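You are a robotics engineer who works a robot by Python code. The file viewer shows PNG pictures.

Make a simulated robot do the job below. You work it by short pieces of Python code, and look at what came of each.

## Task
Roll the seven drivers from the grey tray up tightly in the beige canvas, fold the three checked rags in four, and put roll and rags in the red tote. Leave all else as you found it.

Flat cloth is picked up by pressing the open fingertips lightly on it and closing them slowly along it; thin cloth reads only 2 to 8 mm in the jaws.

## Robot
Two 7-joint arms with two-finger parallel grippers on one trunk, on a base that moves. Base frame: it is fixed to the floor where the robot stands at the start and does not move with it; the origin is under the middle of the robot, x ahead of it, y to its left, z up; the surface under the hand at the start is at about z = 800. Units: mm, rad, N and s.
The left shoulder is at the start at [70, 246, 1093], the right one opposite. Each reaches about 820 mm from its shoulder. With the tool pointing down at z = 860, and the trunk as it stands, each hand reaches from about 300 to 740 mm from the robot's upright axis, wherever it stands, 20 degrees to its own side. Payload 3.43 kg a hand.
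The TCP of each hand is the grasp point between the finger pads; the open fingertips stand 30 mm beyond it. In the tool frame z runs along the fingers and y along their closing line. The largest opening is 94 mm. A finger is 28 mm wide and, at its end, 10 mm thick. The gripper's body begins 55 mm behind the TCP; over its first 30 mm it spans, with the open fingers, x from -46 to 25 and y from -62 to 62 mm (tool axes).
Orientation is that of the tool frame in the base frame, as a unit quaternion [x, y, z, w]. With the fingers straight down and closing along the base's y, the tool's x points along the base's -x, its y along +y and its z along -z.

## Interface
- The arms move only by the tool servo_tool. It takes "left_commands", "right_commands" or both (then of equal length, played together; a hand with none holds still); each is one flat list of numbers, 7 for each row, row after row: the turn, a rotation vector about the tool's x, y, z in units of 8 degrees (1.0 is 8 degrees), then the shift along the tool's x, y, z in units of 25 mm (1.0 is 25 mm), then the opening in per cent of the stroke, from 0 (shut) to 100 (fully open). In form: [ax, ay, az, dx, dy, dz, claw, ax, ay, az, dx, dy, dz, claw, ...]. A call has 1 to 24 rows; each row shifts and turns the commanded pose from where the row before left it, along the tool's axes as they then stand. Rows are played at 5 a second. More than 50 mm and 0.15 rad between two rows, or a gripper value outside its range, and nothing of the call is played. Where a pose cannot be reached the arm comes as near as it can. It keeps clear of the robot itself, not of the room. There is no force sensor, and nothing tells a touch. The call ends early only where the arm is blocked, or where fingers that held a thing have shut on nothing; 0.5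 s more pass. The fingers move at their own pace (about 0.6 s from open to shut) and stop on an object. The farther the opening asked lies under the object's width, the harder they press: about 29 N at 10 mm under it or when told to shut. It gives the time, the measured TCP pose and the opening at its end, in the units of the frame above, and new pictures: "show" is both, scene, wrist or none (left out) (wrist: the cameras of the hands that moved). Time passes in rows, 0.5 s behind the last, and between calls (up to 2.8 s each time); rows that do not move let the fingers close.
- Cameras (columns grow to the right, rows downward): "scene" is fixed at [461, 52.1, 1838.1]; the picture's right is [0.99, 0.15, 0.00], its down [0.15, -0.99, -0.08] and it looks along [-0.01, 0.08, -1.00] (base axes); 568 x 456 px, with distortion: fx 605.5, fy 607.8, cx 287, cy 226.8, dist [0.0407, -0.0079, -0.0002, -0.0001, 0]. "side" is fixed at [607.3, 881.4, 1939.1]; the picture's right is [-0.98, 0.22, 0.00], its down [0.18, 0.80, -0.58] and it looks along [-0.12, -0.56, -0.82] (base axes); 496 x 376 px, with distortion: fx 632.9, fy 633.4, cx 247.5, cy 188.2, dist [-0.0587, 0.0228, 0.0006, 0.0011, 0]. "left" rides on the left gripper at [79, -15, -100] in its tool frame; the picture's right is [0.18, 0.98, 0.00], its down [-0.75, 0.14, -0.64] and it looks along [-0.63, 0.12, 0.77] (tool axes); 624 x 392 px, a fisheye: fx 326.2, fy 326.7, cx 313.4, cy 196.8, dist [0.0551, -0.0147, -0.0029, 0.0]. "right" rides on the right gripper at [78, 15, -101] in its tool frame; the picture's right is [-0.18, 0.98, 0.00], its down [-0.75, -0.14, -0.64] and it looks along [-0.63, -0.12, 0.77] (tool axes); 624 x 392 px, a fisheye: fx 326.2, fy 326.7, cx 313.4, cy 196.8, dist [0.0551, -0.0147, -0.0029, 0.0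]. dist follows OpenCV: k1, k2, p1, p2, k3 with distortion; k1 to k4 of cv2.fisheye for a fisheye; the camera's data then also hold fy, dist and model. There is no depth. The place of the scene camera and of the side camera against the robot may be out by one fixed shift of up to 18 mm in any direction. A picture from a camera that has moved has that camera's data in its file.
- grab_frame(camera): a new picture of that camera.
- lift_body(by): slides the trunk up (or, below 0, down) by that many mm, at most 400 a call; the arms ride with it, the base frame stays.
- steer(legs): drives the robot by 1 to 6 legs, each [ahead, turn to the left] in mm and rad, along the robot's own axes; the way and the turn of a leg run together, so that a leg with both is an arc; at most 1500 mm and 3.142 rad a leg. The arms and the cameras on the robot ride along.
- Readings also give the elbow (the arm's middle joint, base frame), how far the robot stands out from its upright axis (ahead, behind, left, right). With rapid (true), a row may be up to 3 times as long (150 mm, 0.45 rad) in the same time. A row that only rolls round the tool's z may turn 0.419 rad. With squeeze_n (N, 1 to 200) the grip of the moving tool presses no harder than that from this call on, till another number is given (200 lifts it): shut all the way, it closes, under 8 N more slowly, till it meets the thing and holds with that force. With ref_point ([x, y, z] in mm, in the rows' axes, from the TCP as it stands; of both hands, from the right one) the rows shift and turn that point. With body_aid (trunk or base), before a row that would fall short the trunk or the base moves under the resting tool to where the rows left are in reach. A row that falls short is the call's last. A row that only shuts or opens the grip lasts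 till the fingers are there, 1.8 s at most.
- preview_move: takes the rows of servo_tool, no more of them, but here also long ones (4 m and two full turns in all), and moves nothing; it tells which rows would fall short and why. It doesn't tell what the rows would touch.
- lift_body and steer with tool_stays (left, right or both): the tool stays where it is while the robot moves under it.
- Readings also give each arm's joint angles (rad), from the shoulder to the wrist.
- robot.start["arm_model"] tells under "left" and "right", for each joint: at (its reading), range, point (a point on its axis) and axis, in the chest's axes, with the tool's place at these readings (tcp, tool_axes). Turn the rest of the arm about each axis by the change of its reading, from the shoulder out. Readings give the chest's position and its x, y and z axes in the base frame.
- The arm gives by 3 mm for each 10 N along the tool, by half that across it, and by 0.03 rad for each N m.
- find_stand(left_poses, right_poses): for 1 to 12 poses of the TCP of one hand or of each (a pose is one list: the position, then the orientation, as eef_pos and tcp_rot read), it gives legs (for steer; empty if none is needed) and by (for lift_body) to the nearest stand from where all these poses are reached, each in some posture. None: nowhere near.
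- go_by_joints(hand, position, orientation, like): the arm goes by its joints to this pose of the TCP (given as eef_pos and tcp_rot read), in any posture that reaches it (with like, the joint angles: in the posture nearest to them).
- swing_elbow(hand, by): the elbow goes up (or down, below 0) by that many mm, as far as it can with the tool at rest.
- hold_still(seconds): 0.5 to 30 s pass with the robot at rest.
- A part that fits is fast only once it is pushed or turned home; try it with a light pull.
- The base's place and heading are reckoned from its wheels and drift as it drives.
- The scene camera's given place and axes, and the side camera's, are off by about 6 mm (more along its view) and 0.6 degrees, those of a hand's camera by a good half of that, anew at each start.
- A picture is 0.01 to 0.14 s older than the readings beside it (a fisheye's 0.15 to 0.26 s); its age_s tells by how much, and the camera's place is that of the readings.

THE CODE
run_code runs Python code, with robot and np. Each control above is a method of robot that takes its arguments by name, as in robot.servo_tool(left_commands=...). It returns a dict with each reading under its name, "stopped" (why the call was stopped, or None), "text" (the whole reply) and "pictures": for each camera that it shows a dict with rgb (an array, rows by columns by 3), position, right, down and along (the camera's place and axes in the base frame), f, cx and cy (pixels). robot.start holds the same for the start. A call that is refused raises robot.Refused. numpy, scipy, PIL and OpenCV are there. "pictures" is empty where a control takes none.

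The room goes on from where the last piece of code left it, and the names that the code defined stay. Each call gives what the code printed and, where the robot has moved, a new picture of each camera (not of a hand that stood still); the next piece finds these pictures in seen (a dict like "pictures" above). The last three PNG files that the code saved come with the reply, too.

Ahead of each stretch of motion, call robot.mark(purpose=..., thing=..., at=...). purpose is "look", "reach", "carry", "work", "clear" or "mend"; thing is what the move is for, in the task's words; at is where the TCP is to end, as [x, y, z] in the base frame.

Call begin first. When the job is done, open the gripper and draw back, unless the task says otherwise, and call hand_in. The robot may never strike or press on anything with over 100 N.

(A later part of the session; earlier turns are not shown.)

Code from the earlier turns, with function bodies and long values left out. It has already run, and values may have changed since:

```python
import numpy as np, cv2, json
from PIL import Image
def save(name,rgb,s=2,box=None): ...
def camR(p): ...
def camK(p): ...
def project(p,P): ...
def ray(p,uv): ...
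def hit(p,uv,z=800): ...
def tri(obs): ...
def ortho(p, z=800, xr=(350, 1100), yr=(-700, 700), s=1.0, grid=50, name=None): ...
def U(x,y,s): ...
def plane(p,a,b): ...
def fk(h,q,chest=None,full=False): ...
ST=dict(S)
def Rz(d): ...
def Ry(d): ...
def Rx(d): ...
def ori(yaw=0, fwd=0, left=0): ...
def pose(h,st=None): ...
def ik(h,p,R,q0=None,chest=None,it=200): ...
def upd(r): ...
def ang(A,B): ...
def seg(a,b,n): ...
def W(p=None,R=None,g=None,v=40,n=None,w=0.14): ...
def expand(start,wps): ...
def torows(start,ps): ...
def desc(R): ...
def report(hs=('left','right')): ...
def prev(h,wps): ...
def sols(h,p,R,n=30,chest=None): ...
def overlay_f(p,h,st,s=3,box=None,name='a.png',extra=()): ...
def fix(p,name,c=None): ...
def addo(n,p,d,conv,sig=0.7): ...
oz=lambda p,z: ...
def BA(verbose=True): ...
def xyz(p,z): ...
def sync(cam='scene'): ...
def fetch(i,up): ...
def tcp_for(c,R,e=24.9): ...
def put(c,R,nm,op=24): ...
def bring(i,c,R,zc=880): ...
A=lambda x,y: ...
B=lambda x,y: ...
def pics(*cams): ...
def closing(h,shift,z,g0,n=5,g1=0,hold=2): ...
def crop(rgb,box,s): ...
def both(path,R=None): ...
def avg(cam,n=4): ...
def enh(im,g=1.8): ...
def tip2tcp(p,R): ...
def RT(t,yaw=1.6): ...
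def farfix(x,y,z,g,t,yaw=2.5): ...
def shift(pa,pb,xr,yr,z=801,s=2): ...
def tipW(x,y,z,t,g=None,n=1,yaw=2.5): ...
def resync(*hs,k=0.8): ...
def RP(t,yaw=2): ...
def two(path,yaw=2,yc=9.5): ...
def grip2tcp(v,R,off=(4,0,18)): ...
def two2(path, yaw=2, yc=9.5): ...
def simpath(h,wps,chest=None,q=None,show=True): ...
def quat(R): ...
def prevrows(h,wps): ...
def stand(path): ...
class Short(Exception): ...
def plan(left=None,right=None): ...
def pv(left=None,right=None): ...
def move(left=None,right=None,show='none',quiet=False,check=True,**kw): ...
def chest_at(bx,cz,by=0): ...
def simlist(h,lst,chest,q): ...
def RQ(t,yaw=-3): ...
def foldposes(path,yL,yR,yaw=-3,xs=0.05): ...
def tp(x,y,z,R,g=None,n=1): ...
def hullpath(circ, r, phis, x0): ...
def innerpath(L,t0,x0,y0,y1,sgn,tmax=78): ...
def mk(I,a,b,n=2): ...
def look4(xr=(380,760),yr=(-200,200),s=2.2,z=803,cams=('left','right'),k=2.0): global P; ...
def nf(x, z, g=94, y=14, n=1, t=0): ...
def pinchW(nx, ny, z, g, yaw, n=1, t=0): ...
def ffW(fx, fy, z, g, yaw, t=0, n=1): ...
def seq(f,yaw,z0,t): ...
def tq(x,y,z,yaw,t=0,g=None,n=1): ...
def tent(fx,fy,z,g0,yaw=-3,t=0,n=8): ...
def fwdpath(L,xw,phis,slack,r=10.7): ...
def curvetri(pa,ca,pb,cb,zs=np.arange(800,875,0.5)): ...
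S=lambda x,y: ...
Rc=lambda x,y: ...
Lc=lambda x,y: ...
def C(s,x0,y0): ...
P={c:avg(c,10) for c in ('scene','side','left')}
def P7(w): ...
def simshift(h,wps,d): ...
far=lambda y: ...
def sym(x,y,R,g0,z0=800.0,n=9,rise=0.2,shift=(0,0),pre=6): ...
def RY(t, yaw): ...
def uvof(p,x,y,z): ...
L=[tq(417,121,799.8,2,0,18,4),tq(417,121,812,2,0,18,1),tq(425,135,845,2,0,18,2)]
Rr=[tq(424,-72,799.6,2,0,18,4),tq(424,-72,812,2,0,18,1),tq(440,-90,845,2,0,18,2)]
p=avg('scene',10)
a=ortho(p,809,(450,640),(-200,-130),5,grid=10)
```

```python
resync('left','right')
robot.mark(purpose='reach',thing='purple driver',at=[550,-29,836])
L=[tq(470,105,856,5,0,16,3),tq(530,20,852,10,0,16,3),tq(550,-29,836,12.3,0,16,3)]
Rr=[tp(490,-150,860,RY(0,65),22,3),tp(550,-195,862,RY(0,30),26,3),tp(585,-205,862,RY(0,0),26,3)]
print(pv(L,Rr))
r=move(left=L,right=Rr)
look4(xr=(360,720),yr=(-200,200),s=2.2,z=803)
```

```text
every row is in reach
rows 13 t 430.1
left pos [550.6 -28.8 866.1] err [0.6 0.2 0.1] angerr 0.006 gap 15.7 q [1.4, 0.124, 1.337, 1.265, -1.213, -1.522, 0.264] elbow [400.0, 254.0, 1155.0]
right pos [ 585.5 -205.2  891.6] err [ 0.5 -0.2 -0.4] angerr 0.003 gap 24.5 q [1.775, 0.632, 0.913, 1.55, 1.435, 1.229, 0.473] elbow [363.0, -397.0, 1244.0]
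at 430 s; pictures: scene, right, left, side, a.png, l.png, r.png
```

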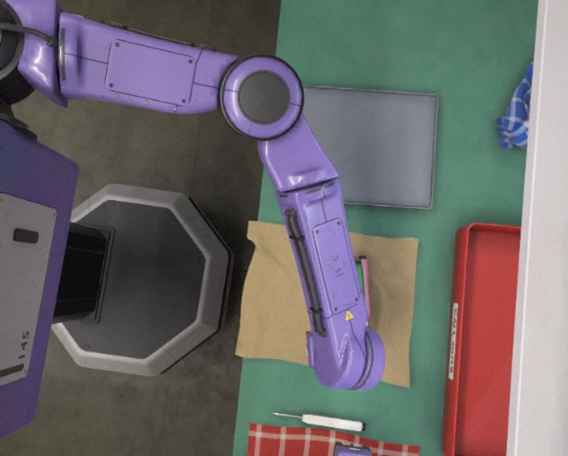

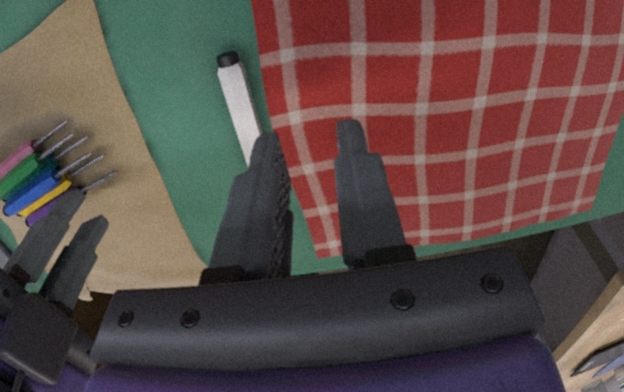

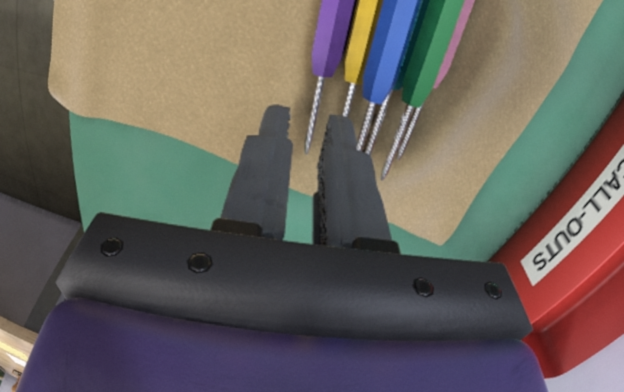

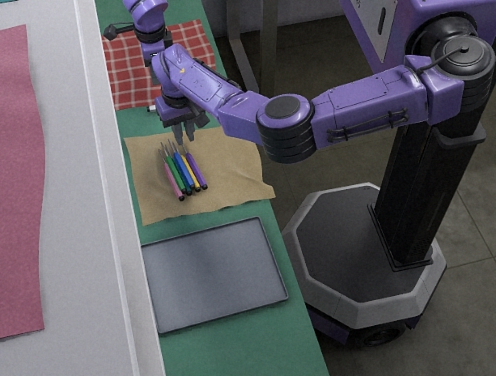

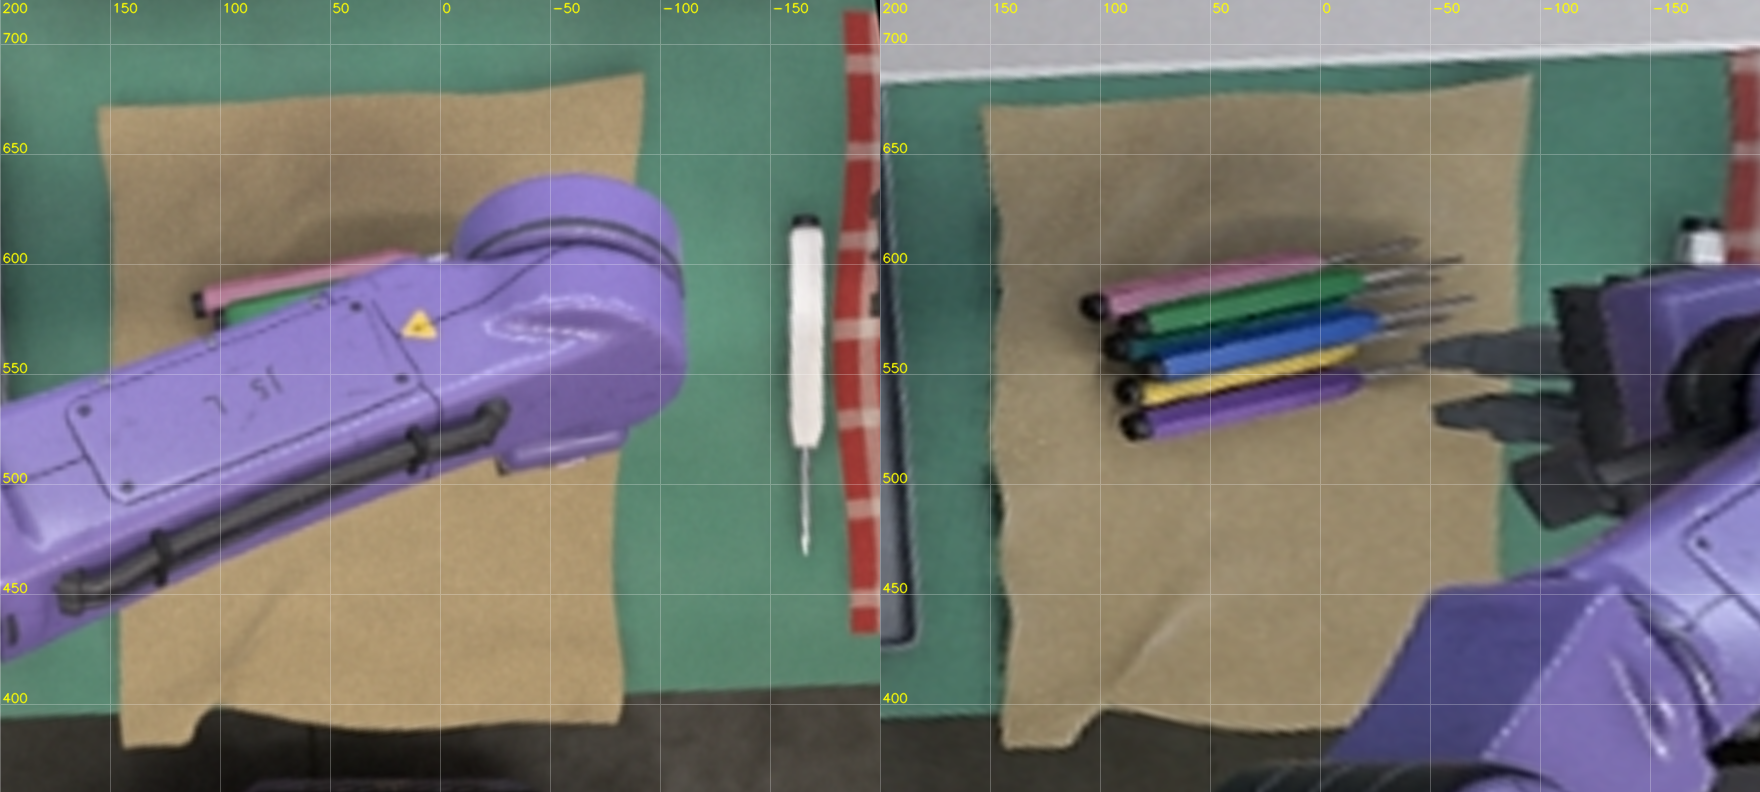

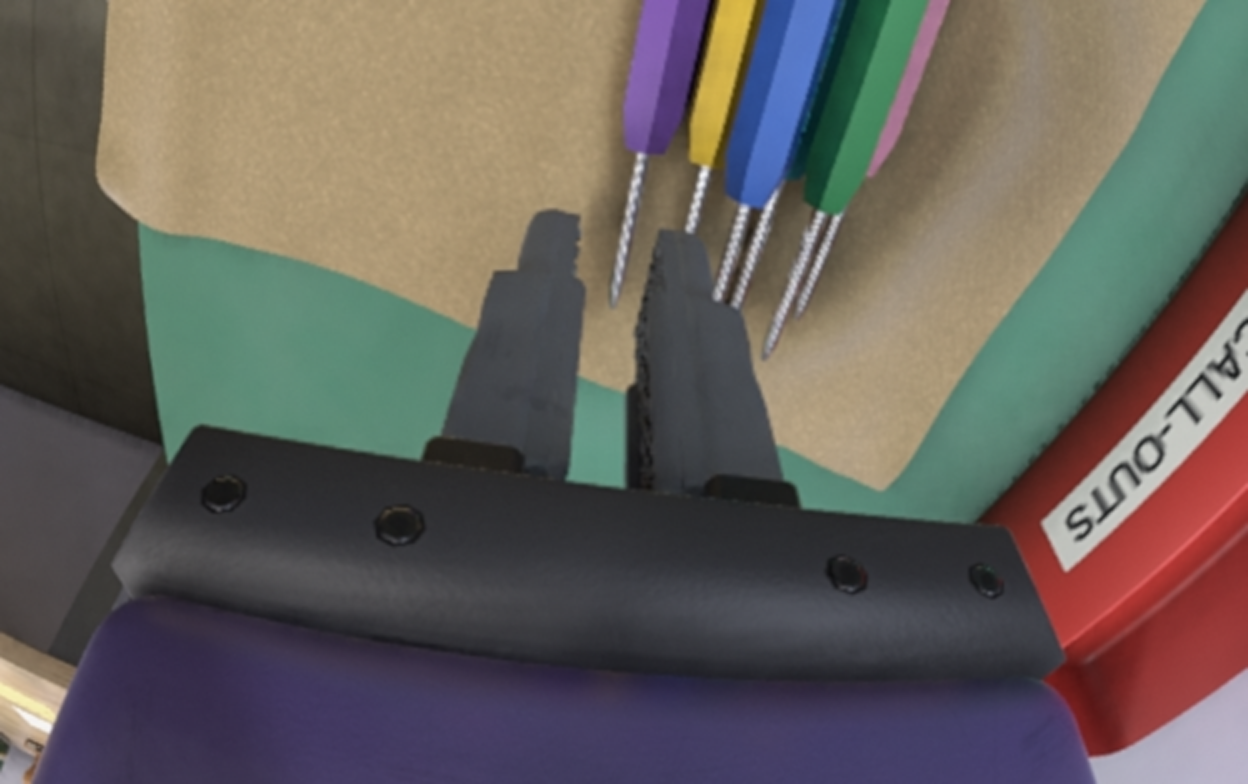

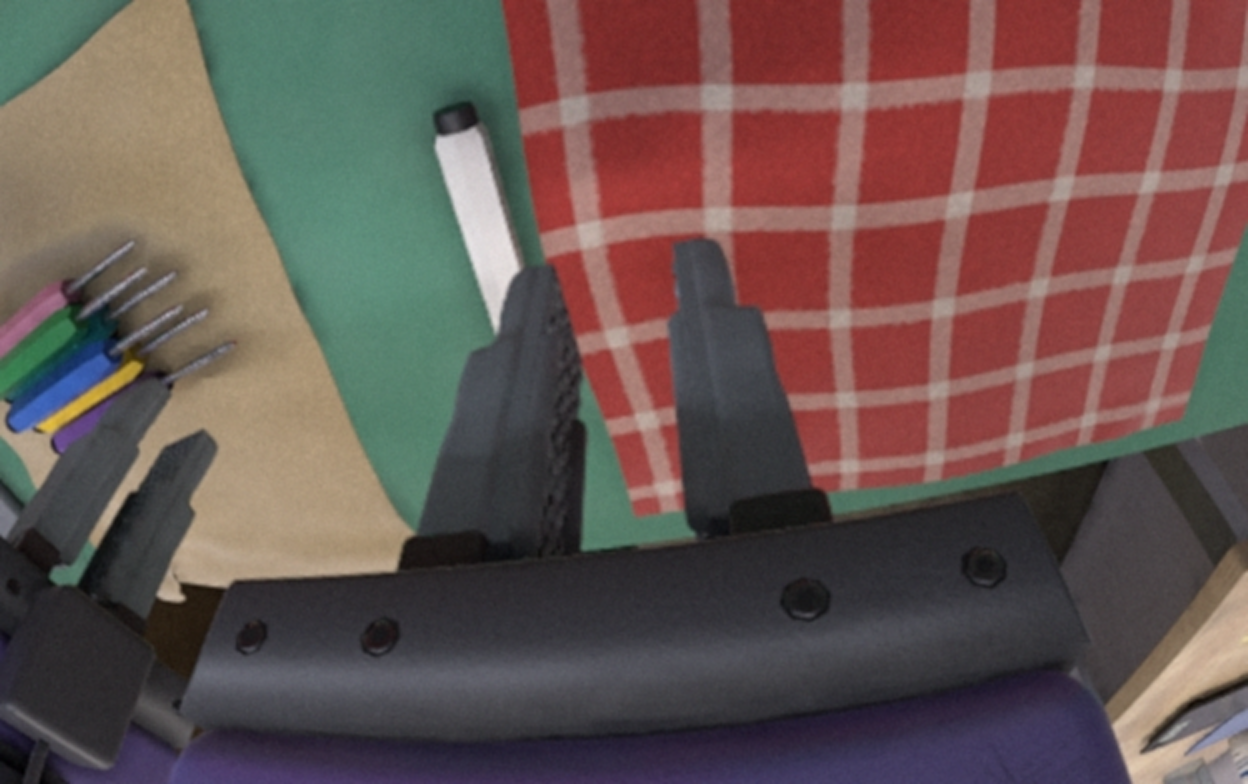

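```python
h=lambda u,v:((u+0.5)/2-0.5,(v+0.5)/2-0.5)
Lp={'pn':(641,153),'pt':(613,305),'yn':(705,167),'bn':(744,206),'gn':(820,212),'gt':(766,357),'tn':(779,184),'kt':(800,315)}
Rp={'pn':(167,380),'pt':(235,343),'bn':(112,352),'gn':(80,316),'gt':(146,269),'kt':(134,242),'kn':(68,289),'bt':(182,307),'yt':(207,311),'tt':(176,273)}
for k in Lp:
    z=822 if k[0] in 'bg' else 809
    s='%s L %s'%(k,np.round(hit(P['left'],h(*Lp[k]),z),1))
    if k in Rp: s+=' tri %s'%(str(tri([P['left'],P['right']],[h(*Lp[k]),h(*Rp[k])])) if False else np.round(hit(P['right'],h(*Rp[k]),z),1))
    print(s)
print('white cap',hit(P['right'],h(456,118),807),hit(P['right'],h(505,275),807))
```

```text
pn L [549.2  -7.6 809. ] tri [557.7  -6.1 809. ]
pt L [559.9 -52.2 809. ] tri [566.7 -51.5 809. ]
yn L [565.5  -4.4 809. ]
bn L [575.3  -5.7 822. ] tri [583.2  -2.6 822. ]
gn L [593.3   1.1 822. ] tri [601.7   2.2 822. ]
gt L [603.1 -43.1 822. ] tri [609.8 -44.2 822. ]
tn L [ 5.851e+02 -4.000e-01  8.090e+02]
kt L [611.5 -33.1 809. ] tri [616.9 -31.9 809. ]
white cap [ 622.04930973 -162.5779183   807.        ] [ 569.15485642 -161.84065216  807.        ]
at 430 s; pictures: none, as the robot has not moved
```

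```python
def shaft_pick(neck,yaw,z,d=20,off=3.5,g=14,up=22):
    a=np.radians(yaw);ax=np.array([np.sin(a),-np.cos(a)]);c=np.array([np.cos(a),np.sin(a)])
    p=np.array(neck)+d*ax
    f=p+off*c
    return [ffW(*f,z+12,g,yaw,0,2),ffW(*f,z,g,yaw,0,2),tq(*(p-1.0*c),z,yaw,0,8,1),tq(*p,z,yaw,0,0,1),W(n=1)],p
robot.mark(purpose='reach',thing='purple driver',at=[553.5,-27.5,835])
w,p=shaft_pick((549.2,-8),12.8,804.8)
r=move(left=w,show='wrist')
save('l.png',r['pictures']['left']['rgb'],2)
```

```text
rows 7 t 431.5
left pos [554.2 -27.9 835.8] err [ 0.6 -0.4  1. ] angerr 0.008 gap 2.9 q [1.337, 0.093, 1.328, 1.183, -1.262, -1.48, 0.218] elbow [396.0, 245.0, 1137.0]
at 432 s; pictures: scene, left, side, l.png
```

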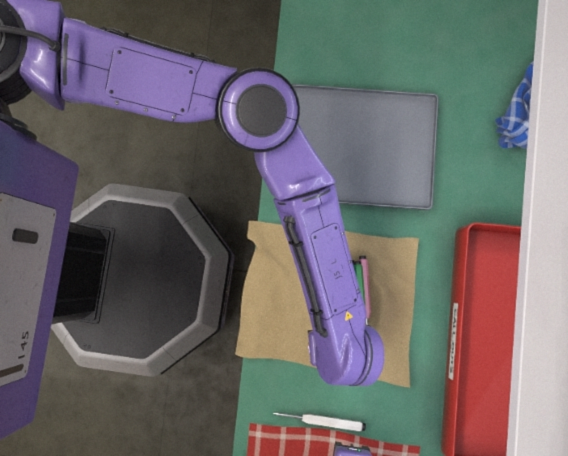

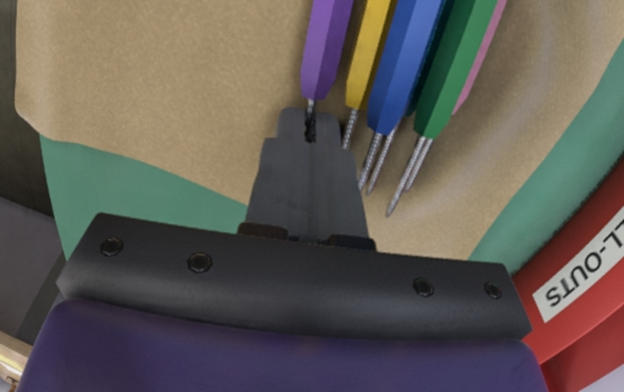

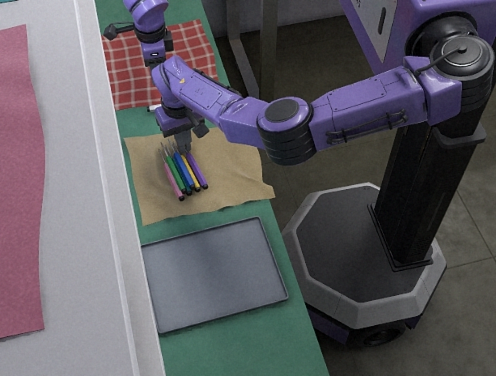

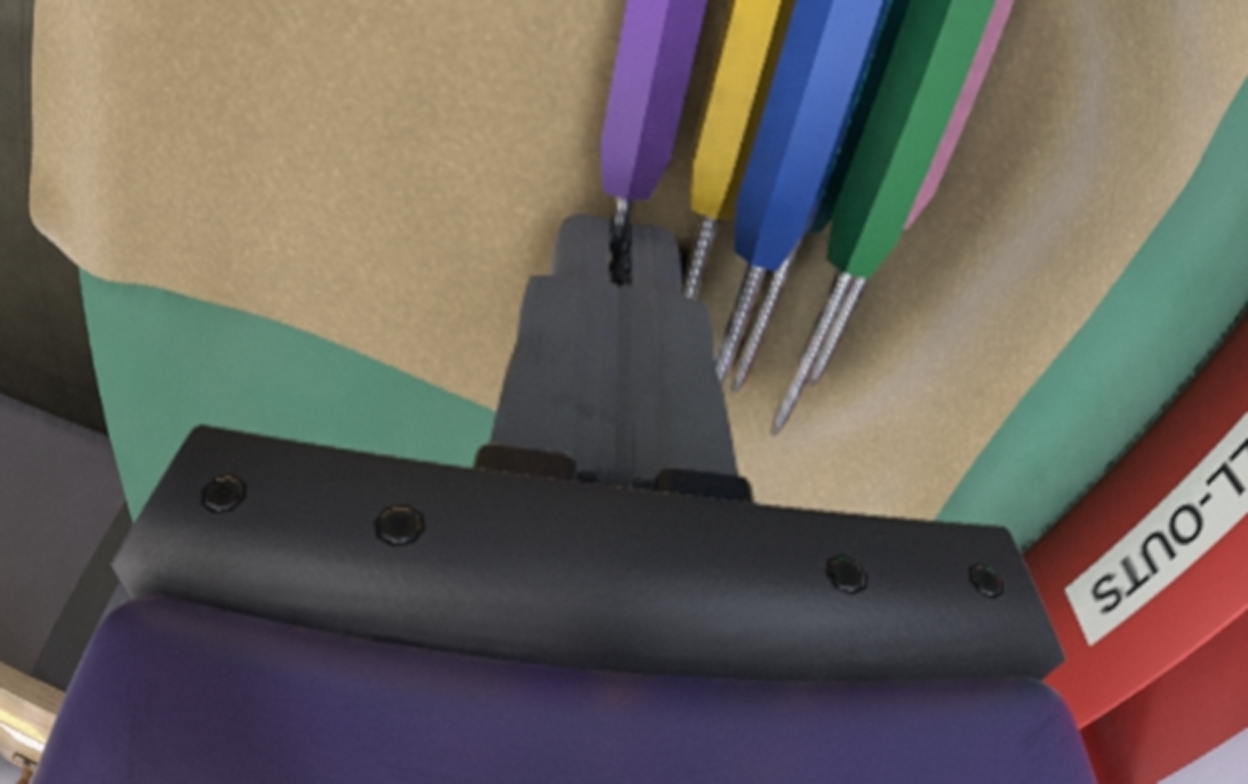

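```python
robot.mark(purpose='carry',thing='purple driver',at=[490,16,835])
L=[tq(548,-27,814,12,0,0,2),tq(515,-5,820,6,0,0,2),tq(492,14,813,1.5,0,0,2),tq(490,16,805,1.5,0,0,2),tq(490,16,805,1.5,0,13,1),tq(490,16,828,1.5,0,14,2)]
r=move(left=L)
robot.mark(purpose='reach',thing='blue driver',at=[577,-26,868])
r=move(left=[tq(530,-5,845,7,0,14,2),tq(576.5,-26.5,838,12.3,0,14,3)])
look4(xr=(360,720),yr=(-200,200),s=2.2,z=806,cams=('left',))
```

```text
rows 11 t 434.2
left pos [490.6  16.3 858.1] err [0.6 0.3 0.1] angerr 0.007 gap 12.8 q [1.4, 0.347, 1.299, 1.641, -1.328, -1.489, 0.236] elbow [391.0, 319.0, 1157.0]
rows 5 t 435.8
left pos [576.8 -26.7 868.7] err [ 0.3 -0.2  0.7] angerr 0.009 gap 12.8 q [1.393, 0.079, 1.351, 1.129, -1.18, -1.536, 0.171] elbow [400.0, 241.0, 1155.0]
at 436 s; pictures: scene, left, side, a.png, l.png
```

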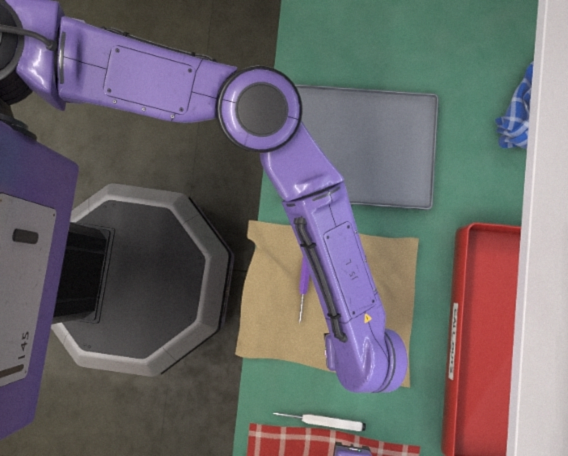

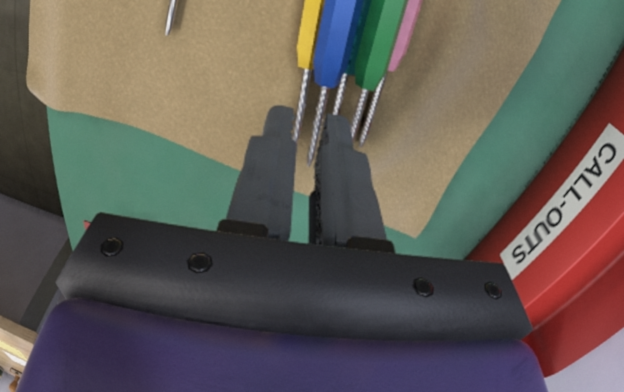

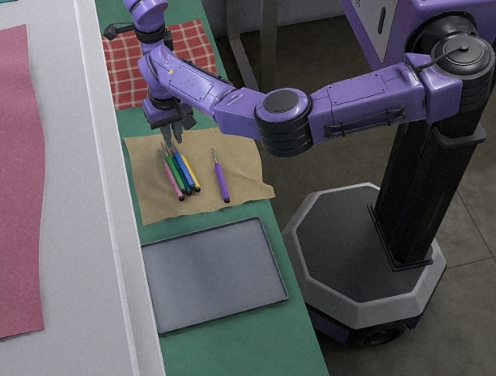

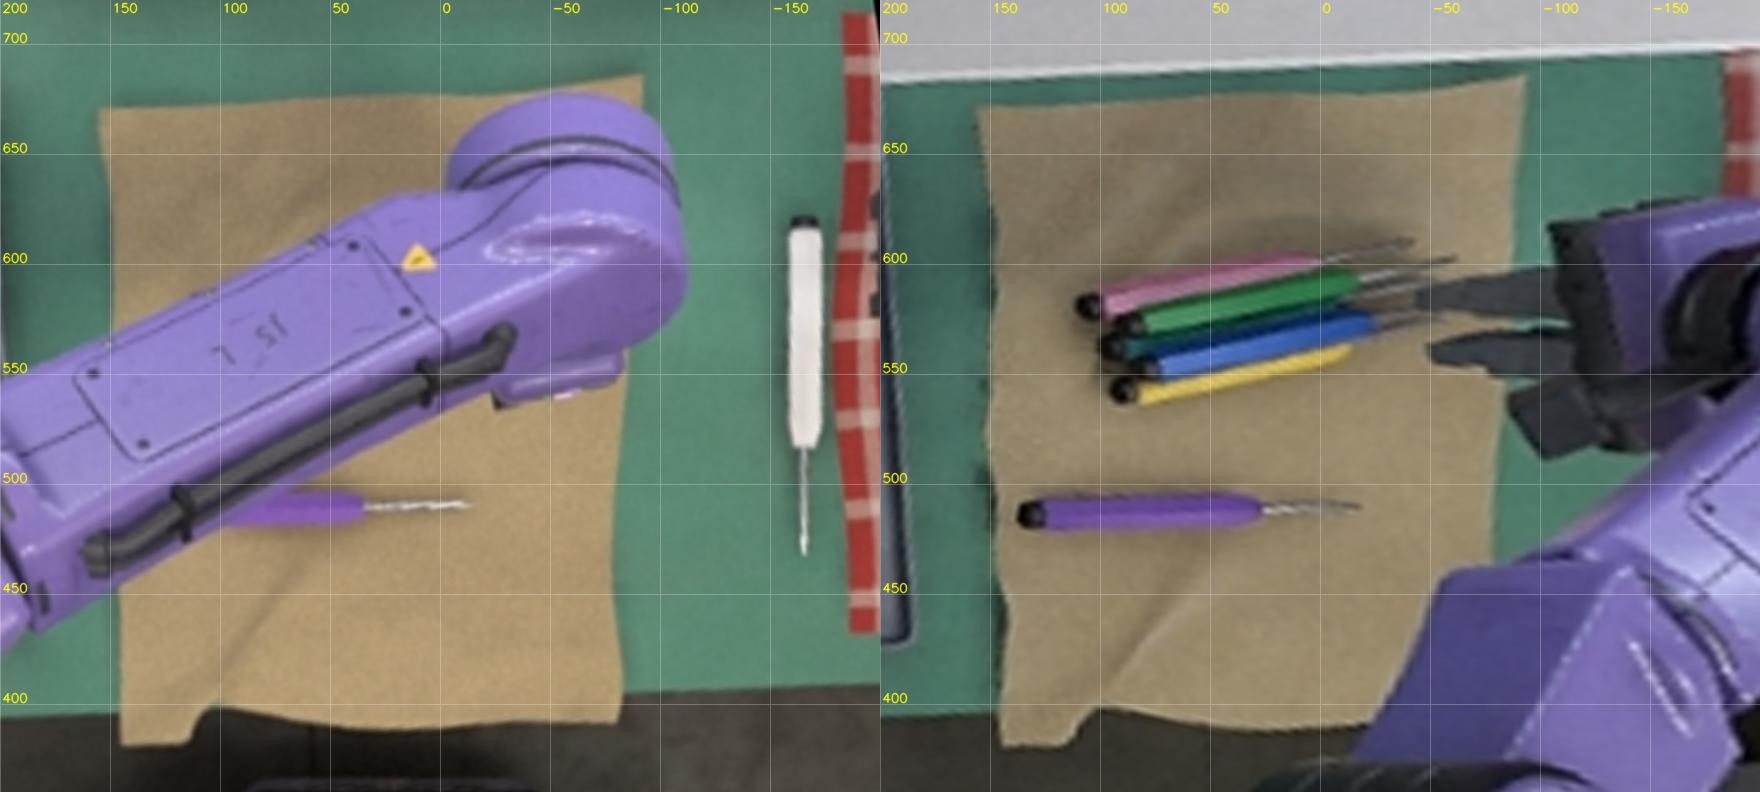

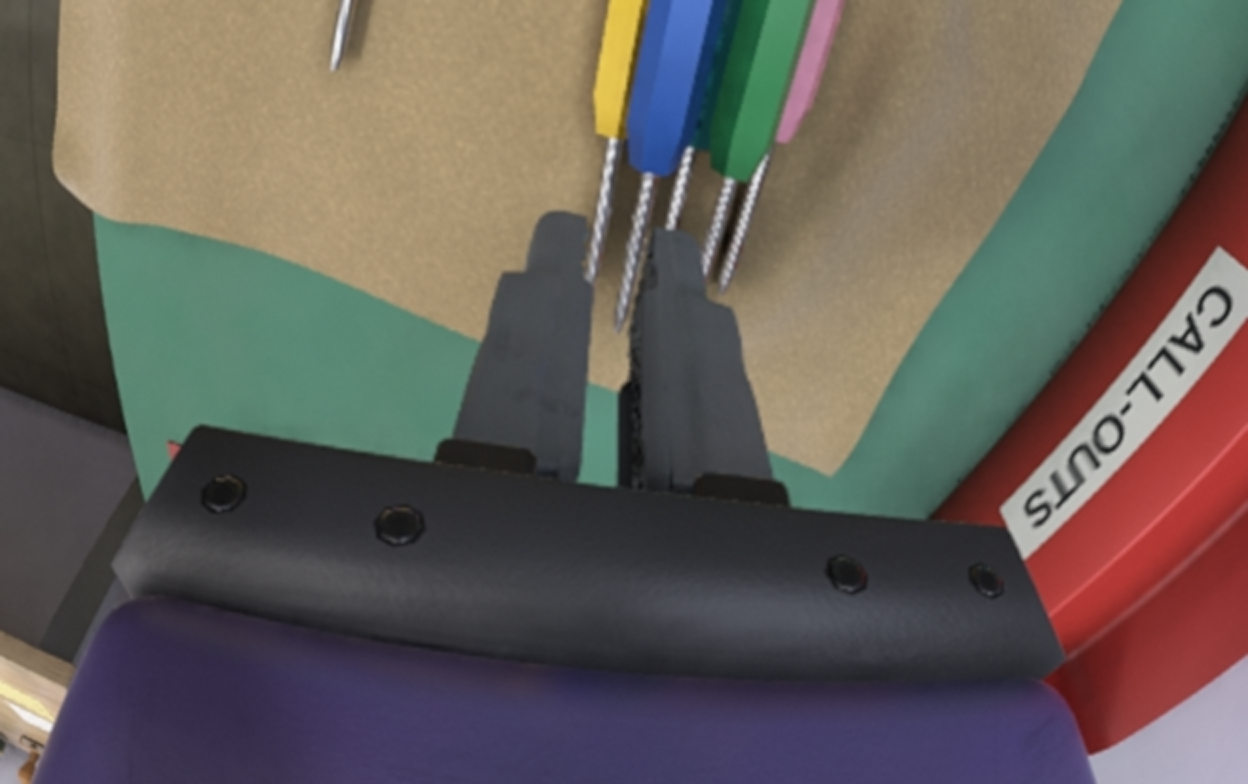

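```python
for z in (818,822,826): print(z,hit(P['left'],h(648,173),z),hit(P['left'],h(619,329),z))
w,p=shaft_pick((574.9,-6.0),12.3,816.5,off=4.5,g=13)
r=move(left=w,show='wrist')
save('l.png',r['pictures']['left']['rgb'],2)
```

```text
818 [578.01600725  -7.68838034 818.        ] [589.25021525 -53.10827448 818.        ]
822 [577.3515214   -6.36778248 822.        ] [588.29266732 -50.60282683 822.        ]
826 [576.68703556  -5.04718461 826.        ] [587.33511939 -48.09737919 826.        ]
rows 7 t 437.2
left pos [579.4 -25.5 846.9] err [0.2 0.  0.4] angerr 0.006 gap 2.6 q [1.344, 0.059, 1.356, 1.073, -1.222, -1.51, 0.134] elbow [397.0, 236.0, 1140.0]
at 437 s; pictures: scene, left, side, l.png
```

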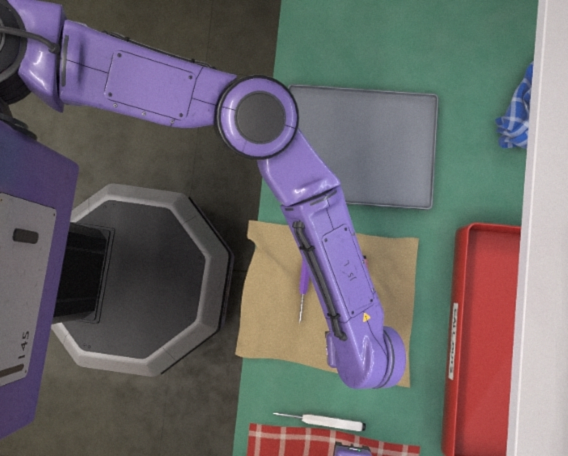

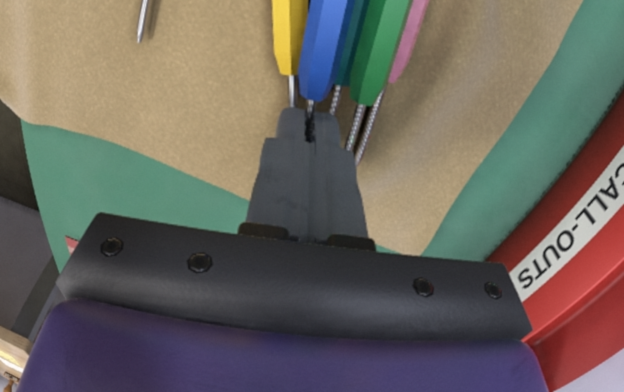

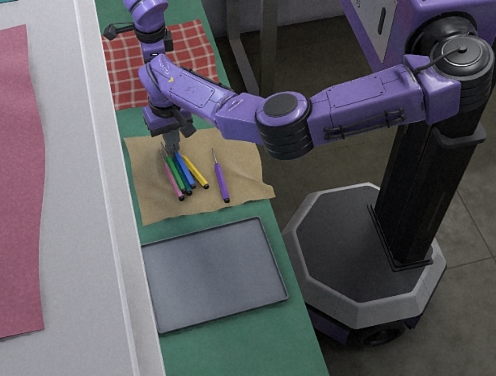

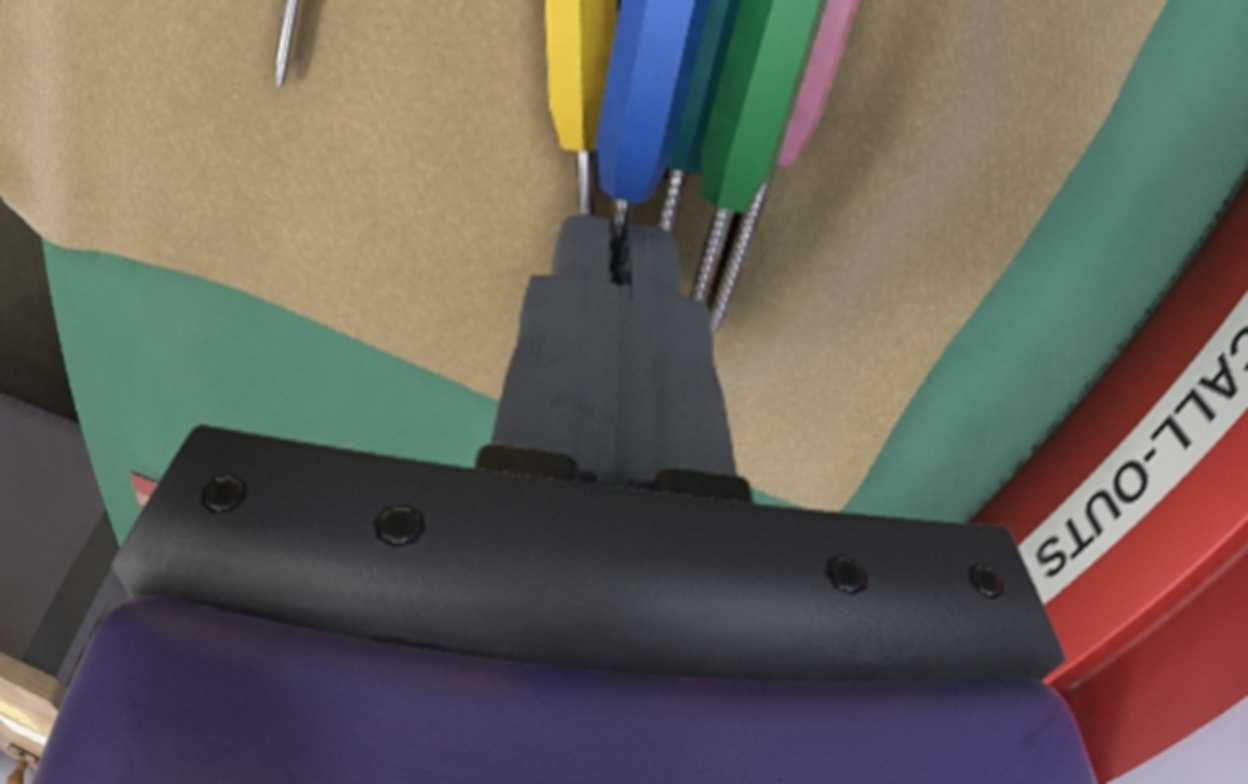

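```python
q=avg('side',8)
Image.fromarray(ortho(q,809,(460,640),(-80,160),6,grid=10)).save('a.png')
pl=avg('left',3)
print(hit(pl,h(583,152),809),hit(pl,h(581,2),809))
```

```text
[563.4002186   -3.13433945 809.        ] [551.0208358   27.24988728 809.        ]
at 437 s; pictures: a.png
```

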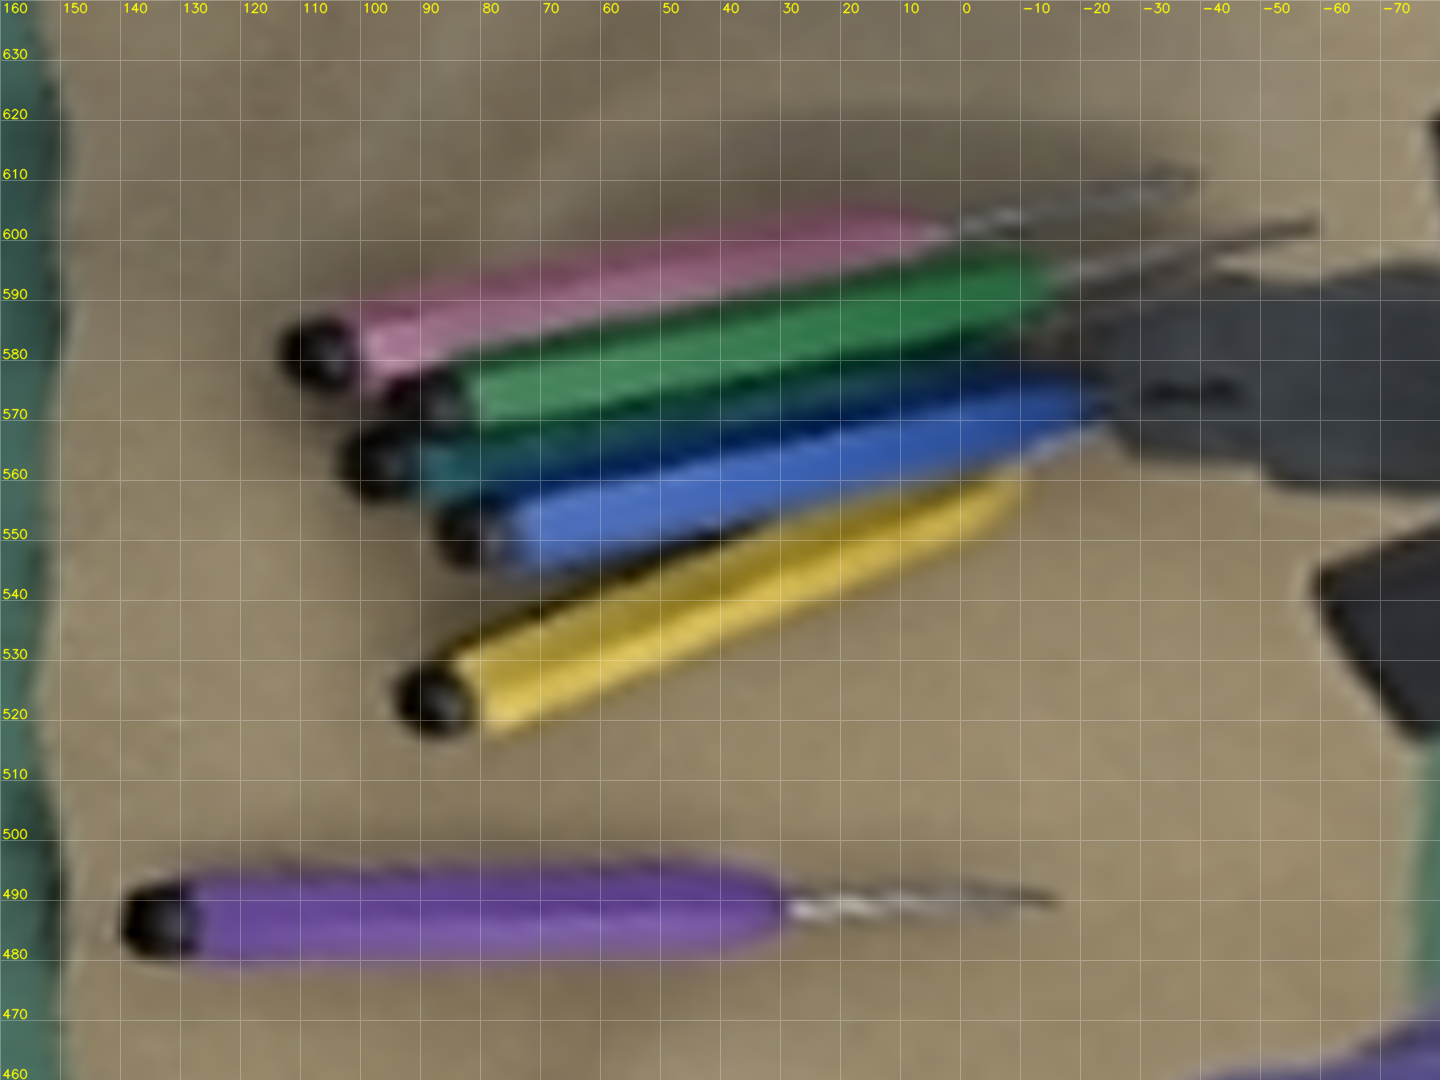

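```python
robot.mark(purpose='carry',thing='blue driver',at=[510,16,835])
L=[tq(578,-25,830,12.3,0,0,2),tq(545,-5,832,7,0,0,2),tq(513,14,824,1.5,0,0,2),tq(510,16,812,1.5,0,0,2),tq(510,16,804.8,1.5,0,0,2),tq(510,16,804.8,1.5,0,13,1),tq(510,16,828,1.5,0,14,2)]
r=move(left=L)
robot.mark(purpose='reach',thing='yellow driver',at=[568,-23,866])
r=move(left=[tq(540,-5,840,12,0,14,2),tq(568,-23,836,22,0,14,2)])
look4(xr=(440,660),yr=(-100,170),s=3.3,z=809,cams=('left',))
```

```text
rows 13 t 440.7
left pos [509.7  15.6 858.6] err [-0.3 -0.4  0.6] angerr 0.005 gap 12.6 q [1.398, 0.325, 1.312, 1.566, -1.306, -1.492, 0.176] elbow [393.0, 313.0, 1155.1]
rows 4 t 442.0
left pos [568.1 -23.5 866.4] err [ 0.1 -0.5  0.4] angerr 0.004 gap 12.6 q [1.407, 0.106, 1.332, 1.194, -1.19, -1.515, 0.372] elbow [401.0, 250.0, 1156.0]
at 442 s; pictures: scene, left, side, a.png, l.png
```

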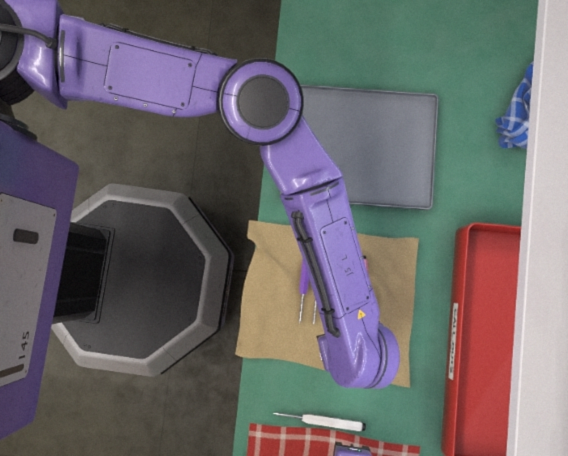

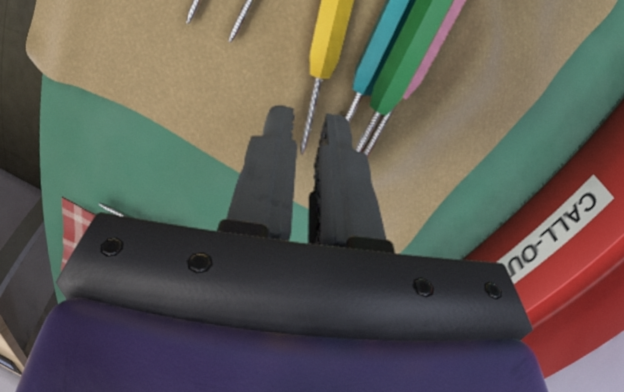

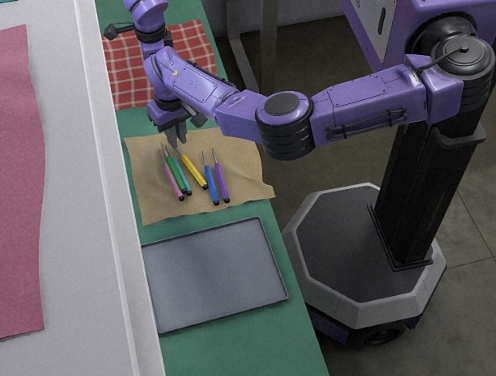

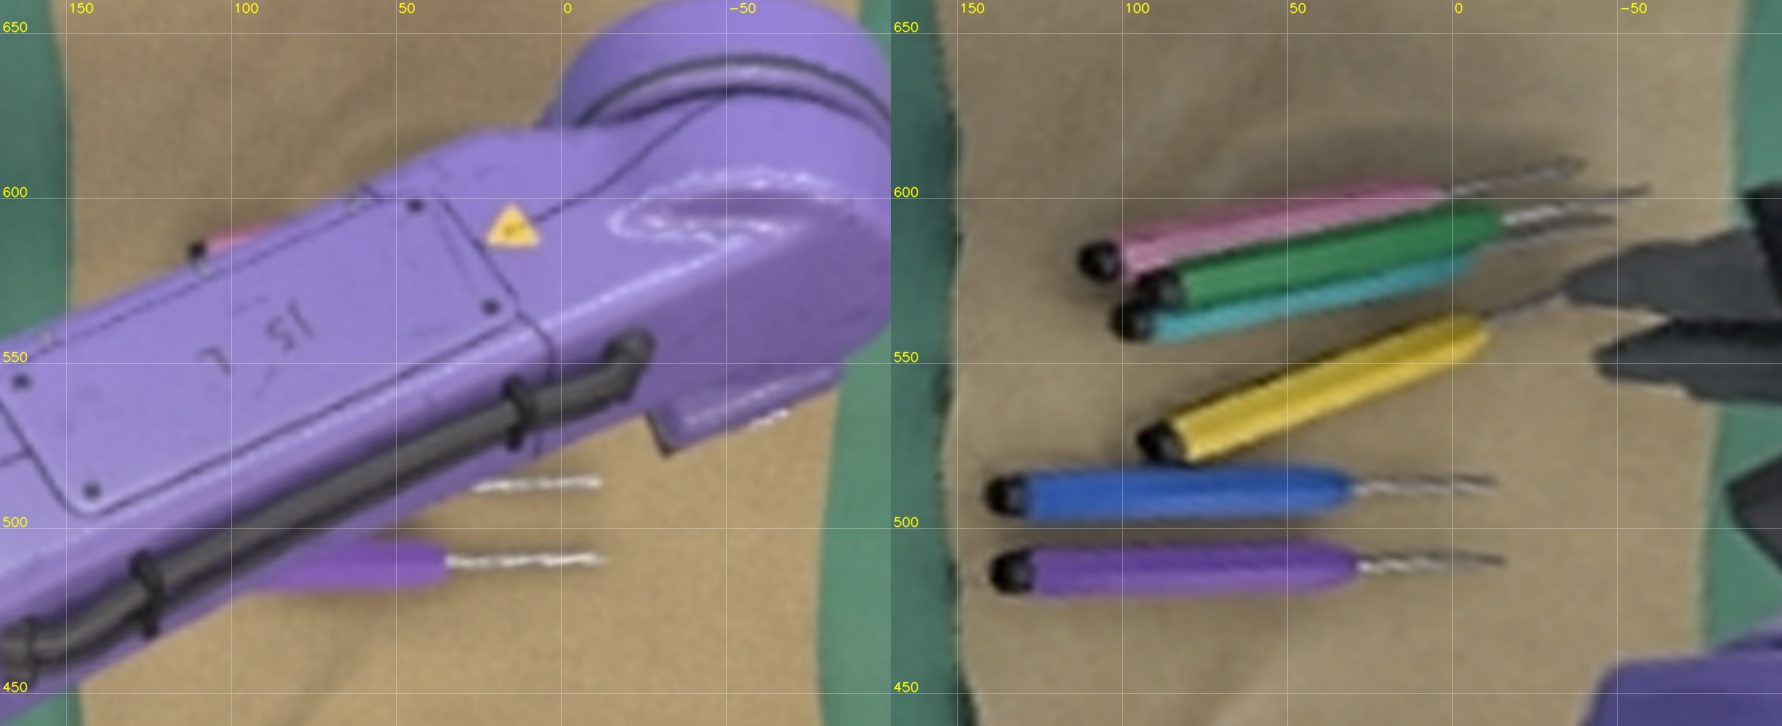

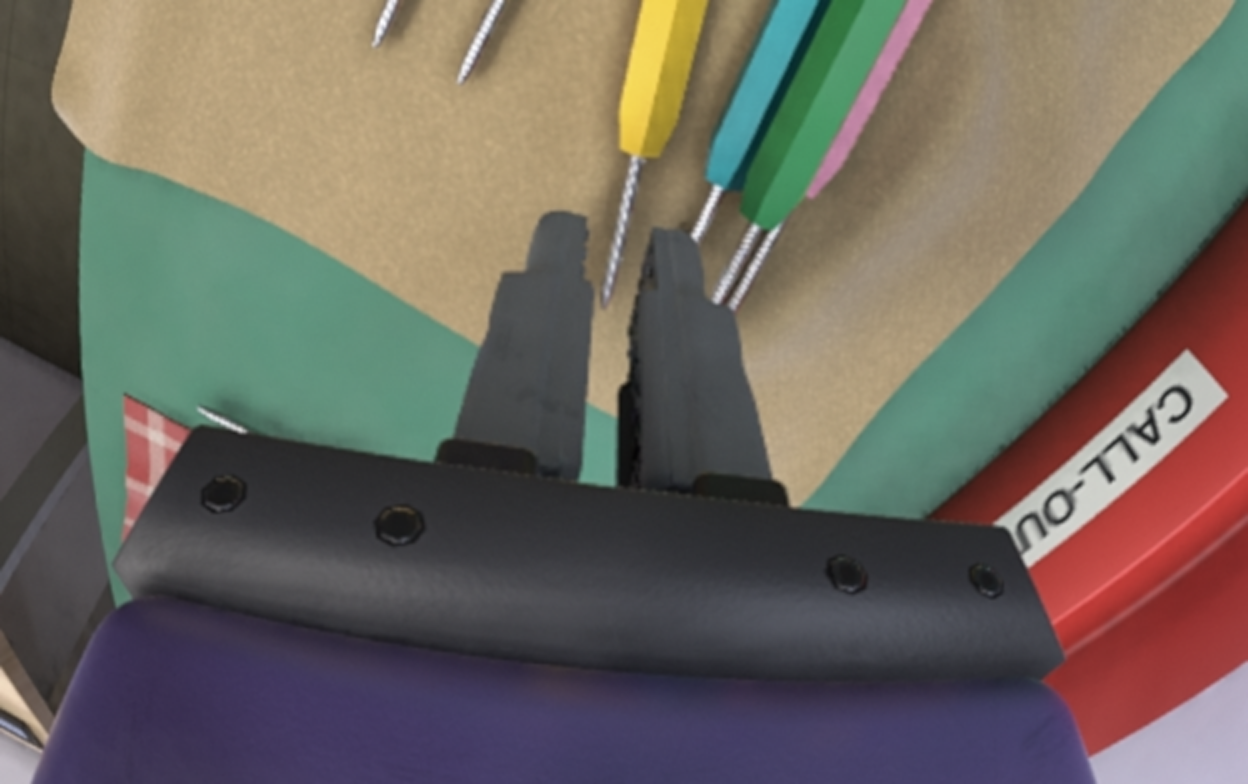

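```python
n_=hit(P['left'],h(639,156),809);t_=hit(P['left'],h(605,306),809);print(n_,t_,np.degrees(np.arctan2(t_[0]-n_[0],n_[1]-t_[1])))
w,p=shaft_pick((n_[0]-0.5,n_[1]-0.7),20.5,804.8,off=4,g=13)
r=move(left=w)
assert 2<ST['left_finger_gap']<4.5
robot.mark(purpose='carry',thing='yellow driver',at=[533,16,835])
L=[tq(p[0],p[1],818,20,0,0,2),tq(548,0,824,8,0,0,2),tq(535,15,818,1.5,0,0,2),tq(533.5,16,804.8,1.5,0,0,3),tq(533.5,16,804.8,1.5,0,13,1),tq(533.5,16,830,1.5,0,14,2)]
r=move(left=L)
robot.mark(purpose='reach',thing='white driver',at=[592,-164,865])
L=[tq(535,80,865,1.5,0,14,3),tq(540,190,880,5,0,14,4)]
Rr=[tp(590,-180,850,RY(0,0),26,3),tp(592,-164,832,RY(0,0),26,4)]
r=move(left=L,right=Rr)
look4(xr=(440,660),yr=(-100,170),s=3.3,z=809,cams=('right',))
```

```text
[563.46845934  -3.61712598 809.        ] [579.9246159  -46.42175975 809.        ] 21.029156848468233
rows 7 t 443.6
left pos [570.1 -23.  835.8] err [0.1 0.1 1. ] angerr 0.009 gap 2.9 q [1.339, 0.075, 1.33, 1.114, -1.244, -1.478, 0.3] elbow [396.0, 240.0, 1137.0]
rows 12 t 446.7
left pos [533.8  15.7 860.6] err [ 0.3 -0.3  0.6] angerr 0.006 gap 12.8 q [1.396, 0.291, 1.33, 1.463, -1.272, -1.504, 0.106] elbow [395.0, 303.0, 1155.0]
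rows 7 t 448.6
left pos [539.8 190.  910.9] err [-0.2  0.   0.9] angerr 0.005 gap 12.8 q [1.506, 0.82, 1.342, 1.772, -1.215, -1.555, -0.058] elbow [332.0, 439.0, 1190.0]
right pos [ 591.7 -164.1  861.7] err [-0.3 -0.1 -0.3] angerr 0.003 gap 24.5 q [1.681, 0.501, 0.941, 1.447, 1.435, 1.19, 0.536] elbow [382.0, -363.0, 1223.0]
at 449 s; pictures: scene, right, left, side, a.png, r.png
```

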